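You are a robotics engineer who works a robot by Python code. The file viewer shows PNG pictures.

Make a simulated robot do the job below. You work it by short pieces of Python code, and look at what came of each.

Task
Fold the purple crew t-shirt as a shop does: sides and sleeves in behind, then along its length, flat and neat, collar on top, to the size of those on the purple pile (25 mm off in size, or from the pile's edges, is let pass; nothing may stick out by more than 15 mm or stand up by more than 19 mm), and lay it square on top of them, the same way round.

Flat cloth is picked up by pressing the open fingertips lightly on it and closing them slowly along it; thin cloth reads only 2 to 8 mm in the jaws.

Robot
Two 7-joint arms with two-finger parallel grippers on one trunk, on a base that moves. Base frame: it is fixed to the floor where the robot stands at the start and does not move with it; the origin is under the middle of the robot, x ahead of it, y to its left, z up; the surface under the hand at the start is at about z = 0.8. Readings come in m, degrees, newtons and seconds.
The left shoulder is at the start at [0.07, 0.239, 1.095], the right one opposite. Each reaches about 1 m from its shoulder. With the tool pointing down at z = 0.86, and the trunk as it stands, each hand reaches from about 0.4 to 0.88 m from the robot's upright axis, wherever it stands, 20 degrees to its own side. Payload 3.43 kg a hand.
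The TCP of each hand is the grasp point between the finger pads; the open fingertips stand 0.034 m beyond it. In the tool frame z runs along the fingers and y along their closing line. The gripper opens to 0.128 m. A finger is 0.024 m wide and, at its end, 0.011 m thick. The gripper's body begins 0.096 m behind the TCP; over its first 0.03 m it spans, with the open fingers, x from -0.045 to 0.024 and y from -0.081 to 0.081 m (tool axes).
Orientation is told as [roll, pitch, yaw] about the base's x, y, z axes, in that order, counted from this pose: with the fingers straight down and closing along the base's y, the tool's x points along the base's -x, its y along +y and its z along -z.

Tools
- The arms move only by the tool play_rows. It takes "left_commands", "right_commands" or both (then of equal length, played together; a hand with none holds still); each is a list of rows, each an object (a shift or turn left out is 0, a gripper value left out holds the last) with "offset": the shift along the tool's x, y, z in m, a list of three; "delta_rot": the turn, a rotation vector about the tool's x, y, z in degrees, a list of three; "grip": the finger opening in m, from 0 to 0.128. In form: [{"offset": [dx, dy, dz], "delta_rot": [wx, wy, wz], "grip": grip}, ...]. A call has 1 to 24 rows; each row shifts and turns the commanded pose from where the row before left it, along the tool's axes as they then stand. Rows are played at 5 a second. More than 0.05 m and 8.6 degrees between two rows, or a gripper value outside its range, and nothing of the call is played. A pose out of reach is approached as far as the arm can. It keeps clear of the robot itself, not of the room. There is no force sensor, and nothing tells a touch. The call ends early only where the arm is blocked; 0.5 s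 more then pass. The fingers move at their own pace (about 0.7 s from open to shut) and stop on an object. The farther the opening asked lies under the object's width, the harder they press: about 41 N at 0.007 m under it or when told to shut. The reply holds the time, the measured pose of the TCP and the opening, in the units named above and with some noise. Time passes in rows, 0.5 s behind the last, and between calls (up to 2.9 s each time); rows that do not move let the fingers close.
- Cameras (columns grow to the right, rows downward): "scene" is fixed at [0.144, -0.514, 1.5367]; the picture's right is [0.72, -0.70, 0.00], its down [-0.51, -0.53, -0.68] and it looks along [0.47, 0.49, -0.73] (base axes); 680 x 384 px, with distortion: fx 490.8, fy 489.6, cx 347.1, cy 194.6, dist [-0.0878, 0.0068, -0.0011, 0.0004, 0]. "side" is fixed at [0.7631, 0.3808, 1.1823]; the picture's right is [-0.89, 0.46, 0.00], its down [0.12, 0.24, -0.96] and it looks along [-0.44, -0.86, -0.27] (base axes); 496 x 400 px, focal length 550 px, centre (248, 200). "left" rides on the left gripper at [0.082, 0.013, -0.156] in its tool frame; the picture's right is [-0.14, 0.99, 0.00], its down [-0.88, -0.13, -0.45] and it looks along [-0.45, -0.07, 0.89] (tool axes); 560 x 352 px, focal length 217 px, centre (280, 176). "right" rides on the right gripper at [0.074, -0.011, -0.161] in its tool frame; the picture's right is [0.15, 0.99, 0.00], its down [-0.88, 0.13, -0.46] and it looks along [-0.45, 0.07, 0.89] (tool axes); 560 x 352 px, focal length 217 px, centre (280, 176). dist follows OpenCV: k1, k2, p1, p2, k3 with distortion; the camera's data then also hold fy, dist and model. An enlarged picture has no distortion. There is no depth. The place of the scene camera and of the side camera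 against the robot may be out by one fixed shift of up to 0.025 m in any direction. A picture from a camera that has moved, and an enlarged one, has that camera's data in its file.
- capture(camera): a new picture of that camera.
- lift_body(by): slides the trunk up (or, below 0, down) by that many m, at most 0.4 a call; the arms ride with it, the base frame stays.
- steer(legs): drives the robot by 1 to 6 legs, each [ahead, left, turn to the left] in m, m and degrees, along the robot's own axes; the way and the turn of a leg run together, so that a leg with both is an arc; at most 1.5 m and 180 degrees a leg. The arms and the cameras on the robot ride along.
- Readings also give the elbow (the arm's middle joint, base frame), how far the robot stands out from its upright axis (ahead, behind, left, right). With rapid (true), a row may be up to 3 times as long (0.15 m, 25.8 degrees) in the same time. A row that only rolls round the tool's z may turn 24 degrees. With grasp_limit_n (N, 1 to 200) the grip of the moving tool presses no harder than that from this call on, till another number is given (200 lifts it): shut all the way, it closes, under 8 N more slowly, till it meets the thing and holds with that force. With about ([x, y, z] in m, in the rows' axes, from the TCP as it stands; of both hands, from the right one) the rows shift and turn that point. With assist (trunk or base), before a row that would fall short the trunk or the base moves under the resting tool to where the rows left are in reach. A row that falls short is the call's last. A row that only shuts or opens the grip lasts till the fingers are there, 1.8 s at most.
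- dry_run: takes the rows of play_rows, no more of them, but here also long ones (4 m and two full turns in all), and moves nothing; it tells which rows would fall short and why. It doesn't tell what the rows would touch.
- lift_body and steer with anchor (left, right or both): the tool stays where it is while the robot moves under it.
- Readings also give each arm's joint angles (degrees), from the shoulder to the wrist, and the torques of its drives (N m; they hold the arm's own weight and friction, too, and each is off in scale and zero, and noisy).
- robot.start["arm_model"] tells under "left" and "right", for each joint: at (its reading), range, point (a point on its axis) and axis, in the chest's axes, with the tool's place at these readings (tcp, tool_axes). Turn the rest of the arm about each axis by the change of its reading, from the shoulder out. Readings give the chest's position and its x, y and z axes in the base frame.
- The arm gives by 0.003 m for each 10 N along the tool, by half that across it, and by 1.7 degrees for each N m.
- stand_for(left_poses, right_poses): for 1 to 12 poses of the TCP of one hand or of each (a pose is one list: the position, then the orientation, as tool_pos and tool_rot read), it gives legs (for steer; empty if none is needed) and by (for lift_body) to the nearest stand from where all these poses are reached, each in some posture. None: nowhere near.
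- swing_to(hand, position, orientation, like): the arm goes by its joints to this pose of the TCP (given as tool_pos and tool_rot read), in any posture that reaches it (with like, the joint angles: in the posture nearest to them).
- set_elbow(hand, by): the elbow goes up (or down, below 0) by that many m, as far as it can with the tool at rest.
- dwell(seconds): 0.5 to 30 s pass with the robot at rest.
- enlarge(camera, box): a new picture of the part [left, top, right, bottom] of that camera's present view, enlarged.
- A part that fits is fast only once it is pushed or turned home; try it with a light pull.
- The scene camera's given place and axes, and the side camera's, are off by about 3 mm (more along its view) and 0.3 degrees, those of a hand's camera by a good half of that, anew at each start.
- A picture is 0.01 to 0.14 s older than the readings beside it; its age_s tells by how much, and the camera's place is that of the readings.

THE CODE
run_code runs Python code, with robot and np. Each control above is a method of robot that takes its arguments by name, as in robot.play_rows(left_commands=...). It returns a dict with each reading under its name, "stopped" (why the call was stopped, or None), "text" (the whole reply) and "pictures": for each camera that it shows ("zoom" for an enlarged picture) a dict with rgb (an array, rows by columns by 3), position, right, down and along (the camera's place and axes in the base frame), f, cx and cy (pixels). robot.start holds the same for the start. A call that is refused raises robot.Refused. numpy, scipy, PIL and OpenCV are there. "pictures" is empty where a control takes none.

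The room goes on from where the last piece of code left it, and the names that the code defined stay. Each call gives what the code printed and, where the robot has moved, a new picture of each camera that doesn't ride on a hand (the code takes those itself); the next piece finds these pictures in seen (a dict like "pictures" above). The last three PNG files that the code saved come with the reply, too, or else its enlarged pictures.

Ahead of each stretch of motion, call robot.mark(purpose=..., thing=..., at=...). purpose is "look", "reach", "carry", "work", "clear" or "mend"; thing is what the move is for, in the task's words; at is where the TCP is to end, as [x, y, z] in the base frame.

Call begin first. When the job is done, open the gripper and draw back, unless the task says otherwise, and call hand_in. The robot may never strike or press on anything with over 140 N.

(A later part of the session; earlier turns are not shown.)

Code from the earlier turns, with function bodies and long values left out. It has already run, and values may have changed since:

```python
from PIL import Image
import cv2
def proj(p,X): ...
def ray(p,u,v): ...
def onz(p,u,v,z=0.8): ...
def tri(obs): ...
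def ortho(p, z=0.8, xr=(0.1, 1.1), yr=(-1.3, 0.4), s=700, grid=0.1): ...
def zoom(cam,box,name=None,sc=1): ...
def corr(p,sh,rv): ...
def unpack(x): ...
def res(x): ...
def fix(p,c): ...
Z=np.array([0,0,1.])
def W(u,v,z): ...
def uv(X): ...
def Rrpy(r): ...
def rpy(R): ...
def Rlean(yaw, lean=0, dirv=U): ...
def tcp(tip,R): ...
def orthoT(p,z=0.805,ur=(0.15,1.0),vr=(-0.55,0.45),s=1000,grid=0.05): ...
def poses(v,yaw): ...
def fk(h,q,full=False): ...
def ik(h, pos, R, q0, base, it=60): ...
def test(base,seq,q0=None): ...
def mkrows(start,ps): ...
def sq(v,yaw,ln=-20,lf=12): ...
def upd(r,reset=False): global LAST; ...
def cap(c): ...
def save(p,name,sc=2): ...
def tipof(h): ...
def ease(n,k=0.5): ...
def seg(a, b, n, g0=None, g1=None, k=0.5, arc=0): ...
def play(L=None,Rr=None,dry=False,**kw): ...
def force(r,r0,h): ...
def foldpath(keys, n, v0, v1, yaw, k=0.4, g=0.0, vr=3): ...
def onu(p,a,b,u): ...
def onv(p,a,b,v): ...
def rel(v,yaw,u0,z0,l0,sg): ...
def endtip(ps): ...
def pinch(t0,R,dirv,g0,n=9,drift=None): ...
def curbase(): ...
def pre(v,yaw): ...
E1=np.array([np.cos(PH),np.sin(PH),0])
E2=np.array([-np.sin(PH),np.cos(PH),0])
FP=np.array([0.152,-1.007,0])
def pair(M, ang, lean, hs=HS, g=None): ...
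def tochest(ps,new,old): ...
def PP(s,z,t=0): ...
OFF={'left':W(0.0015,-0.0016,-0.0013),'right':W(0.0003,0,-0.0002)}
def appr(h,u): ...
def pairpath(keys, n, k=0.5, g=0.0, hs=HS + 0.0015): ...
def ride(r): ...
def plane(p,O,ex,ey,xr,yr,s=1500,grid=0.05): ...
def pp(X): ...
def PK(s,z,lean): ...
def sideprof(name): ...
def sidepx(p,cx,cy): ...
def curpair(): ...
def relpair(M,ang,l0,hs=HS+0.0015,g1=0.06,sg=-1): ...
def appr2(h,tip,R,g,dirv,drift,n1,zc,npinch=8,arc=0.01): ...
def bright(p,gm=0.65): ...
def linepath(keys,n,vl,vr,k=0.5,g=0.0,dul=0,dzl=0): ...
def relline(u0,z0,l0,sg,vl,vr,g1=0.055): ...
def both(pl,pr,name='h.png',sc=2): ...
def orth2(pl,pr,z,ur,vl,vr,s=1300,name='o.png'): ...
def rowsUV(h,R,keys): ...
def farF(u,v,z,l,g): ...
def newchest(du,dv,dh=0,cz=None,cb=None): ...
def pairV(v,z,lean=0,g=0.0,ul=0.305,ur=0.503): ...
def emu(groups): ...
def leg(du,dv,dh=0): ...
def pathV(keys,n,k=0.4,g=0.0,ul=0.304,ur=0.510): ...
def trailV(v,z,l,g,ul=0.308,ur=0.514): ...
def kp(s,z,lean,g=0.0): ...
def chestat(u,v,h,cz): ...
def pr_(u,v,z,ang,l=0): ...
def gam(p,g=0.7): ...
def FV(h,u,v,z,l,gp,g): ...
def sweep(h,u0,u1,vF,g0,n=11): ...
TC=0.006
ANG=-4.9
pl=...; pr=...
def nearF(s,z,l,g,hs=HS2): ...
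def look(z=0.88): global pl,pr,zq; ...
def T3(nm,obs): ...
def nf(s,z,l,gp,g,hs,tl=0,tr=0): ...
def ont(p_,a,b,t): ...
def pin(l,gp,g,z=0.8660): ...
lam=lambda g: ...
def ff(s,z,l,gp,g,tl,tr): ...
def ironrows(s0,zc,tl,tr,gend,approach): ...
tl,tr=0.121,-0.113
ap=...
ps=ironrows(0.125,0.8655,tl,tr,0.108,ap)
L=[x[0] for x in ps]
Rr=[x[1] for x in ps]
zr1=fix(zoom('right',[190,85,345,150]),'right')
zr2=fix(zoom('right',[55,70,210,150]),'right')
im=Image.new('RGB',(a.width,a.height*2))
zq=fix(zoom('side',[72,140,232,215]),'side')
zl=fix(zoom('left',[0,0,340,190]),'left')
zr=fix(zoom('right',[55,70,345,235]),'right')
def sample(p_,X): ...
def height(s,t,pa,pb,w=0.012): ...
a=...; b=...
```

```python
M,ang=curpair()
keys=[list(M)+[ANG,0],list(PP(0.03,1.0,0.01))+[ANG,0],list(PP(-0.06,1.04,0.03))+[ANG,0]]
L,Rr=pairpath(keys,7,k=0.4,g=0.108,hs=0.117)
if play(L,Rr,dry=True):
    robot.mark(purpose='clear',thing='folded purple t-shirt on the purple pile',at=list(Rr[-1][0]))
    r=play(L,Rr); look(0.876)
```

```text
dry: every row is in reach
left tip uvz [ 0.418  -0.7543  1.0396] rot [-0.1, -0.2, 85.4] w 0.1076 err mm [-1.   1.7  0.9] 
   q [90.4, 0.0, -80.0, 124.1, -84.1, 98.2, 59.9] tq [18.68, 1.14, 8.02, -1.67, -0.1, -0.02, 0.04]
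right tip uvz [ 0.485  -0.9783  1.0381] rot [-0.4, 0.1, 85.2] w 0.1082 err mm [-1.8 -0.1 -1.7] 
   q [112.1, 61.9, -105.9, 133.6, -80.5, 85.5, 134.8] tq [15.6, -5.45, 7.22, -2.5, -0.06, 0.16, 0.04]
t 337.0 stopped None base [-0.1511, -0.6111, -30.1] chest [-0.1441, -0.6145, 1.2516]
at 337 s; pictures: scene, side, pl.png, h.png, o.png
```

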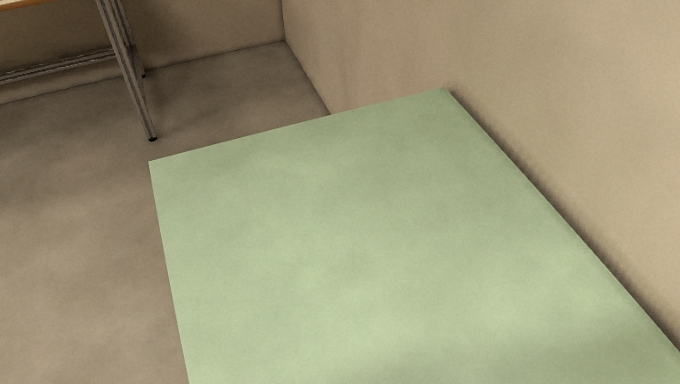

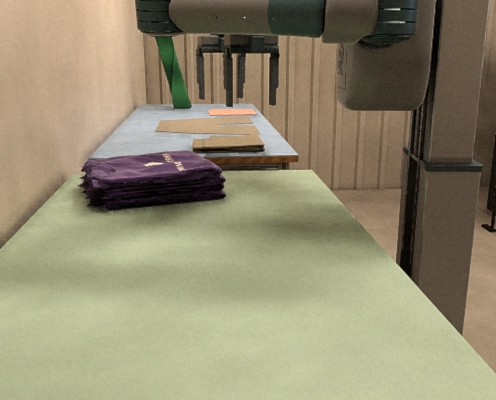

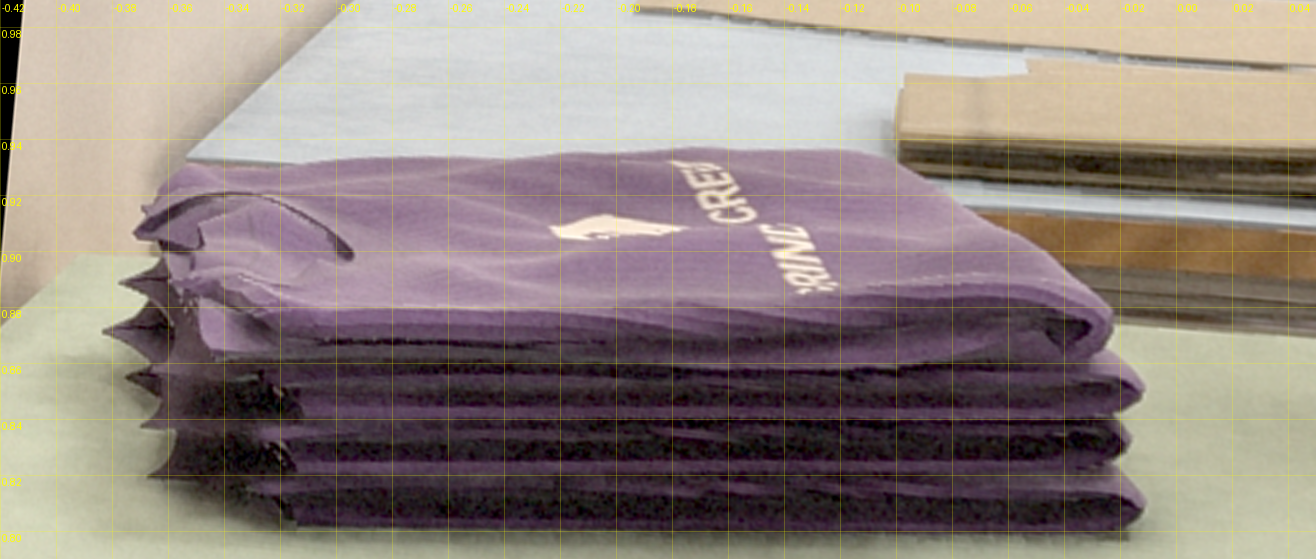

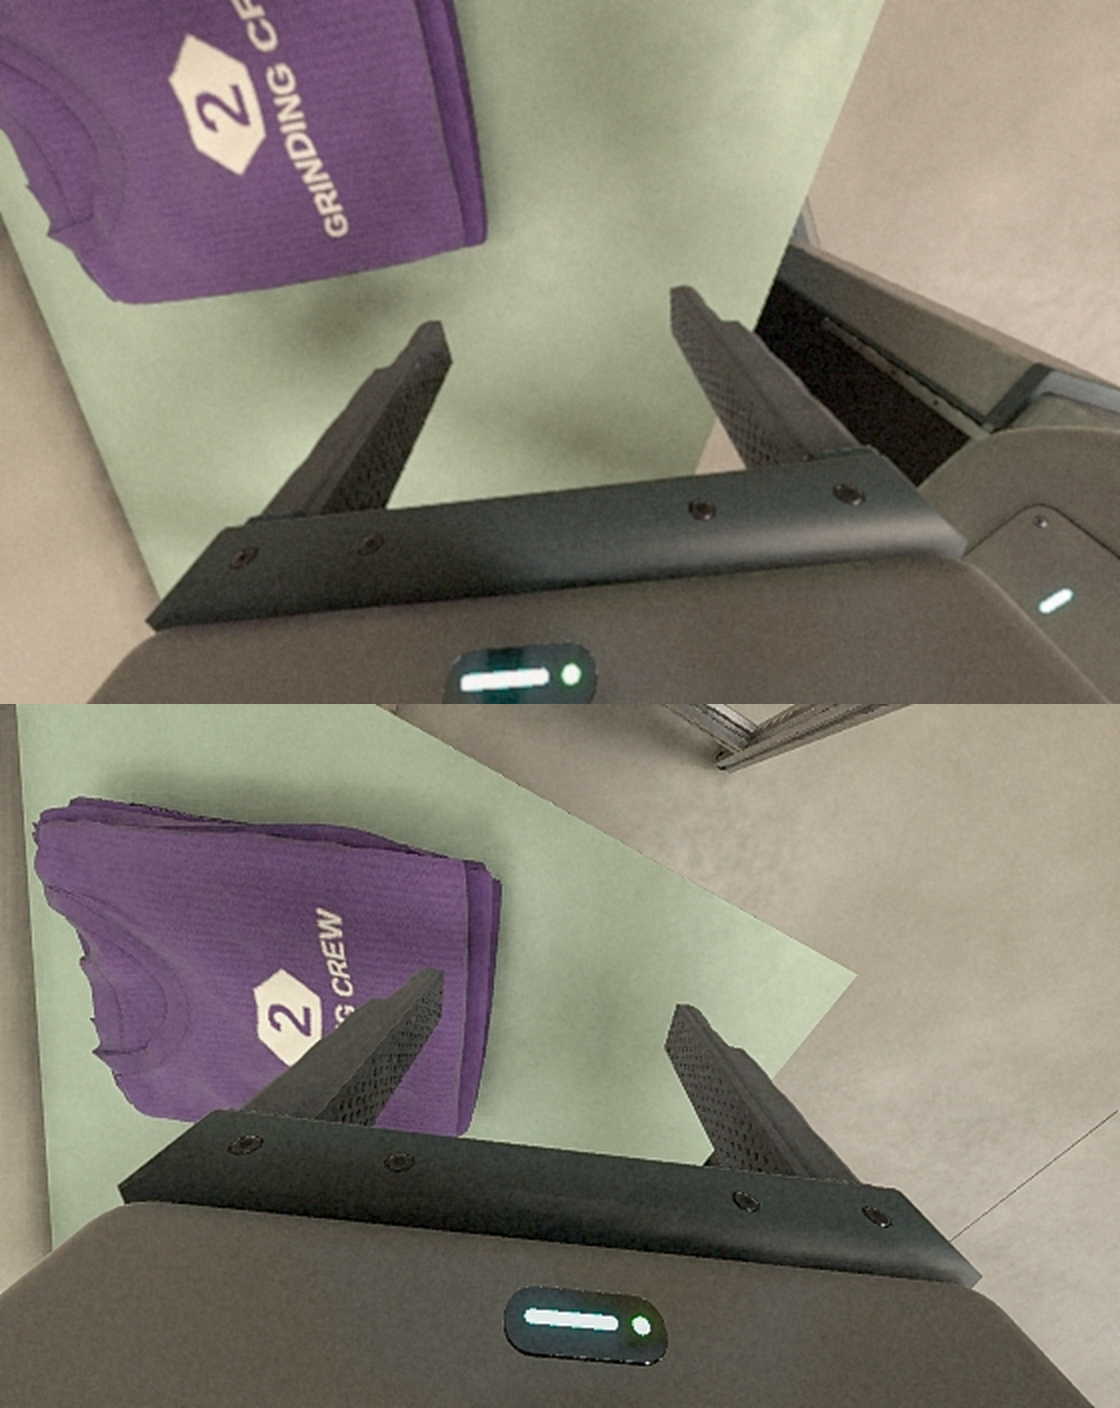

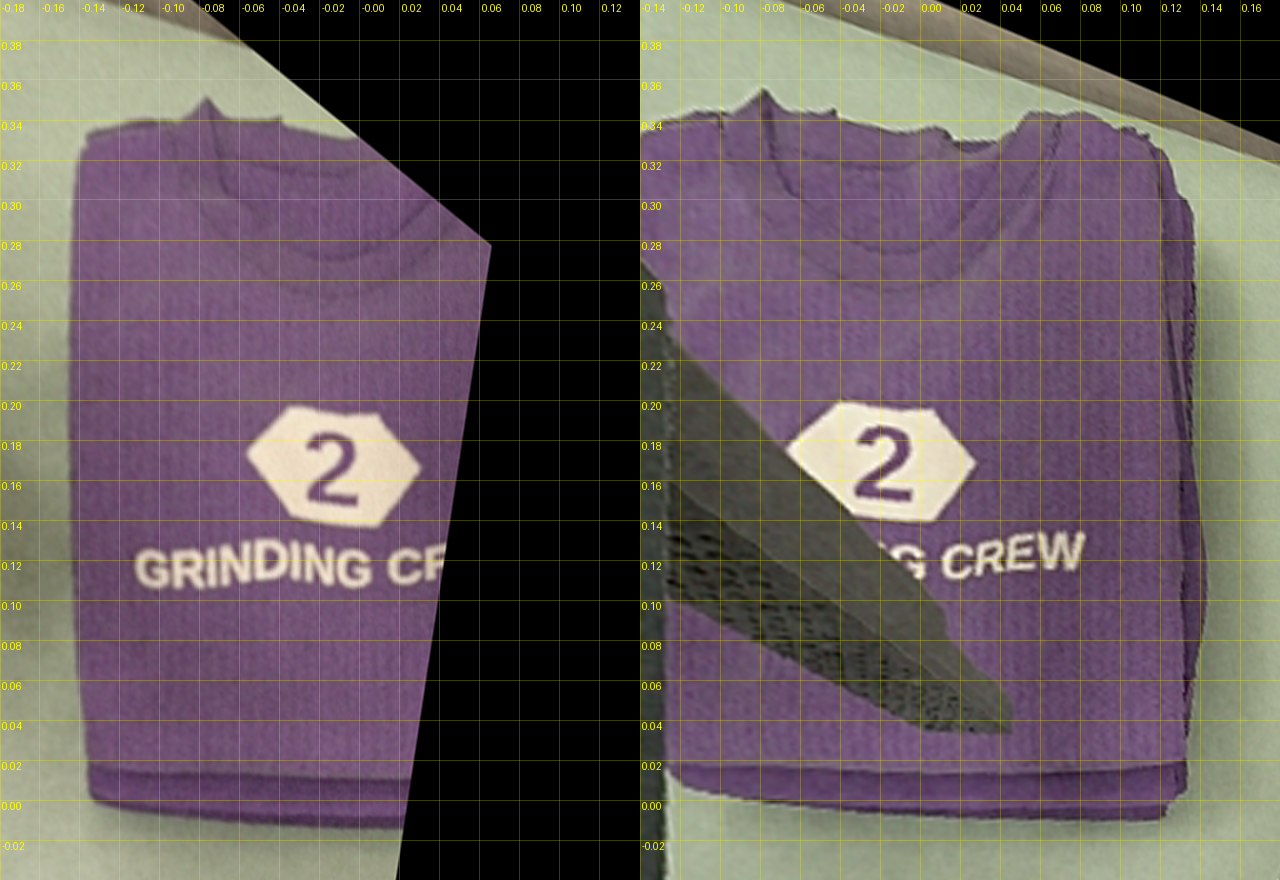

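Request:
hand_in()

```text
Handed in.
```

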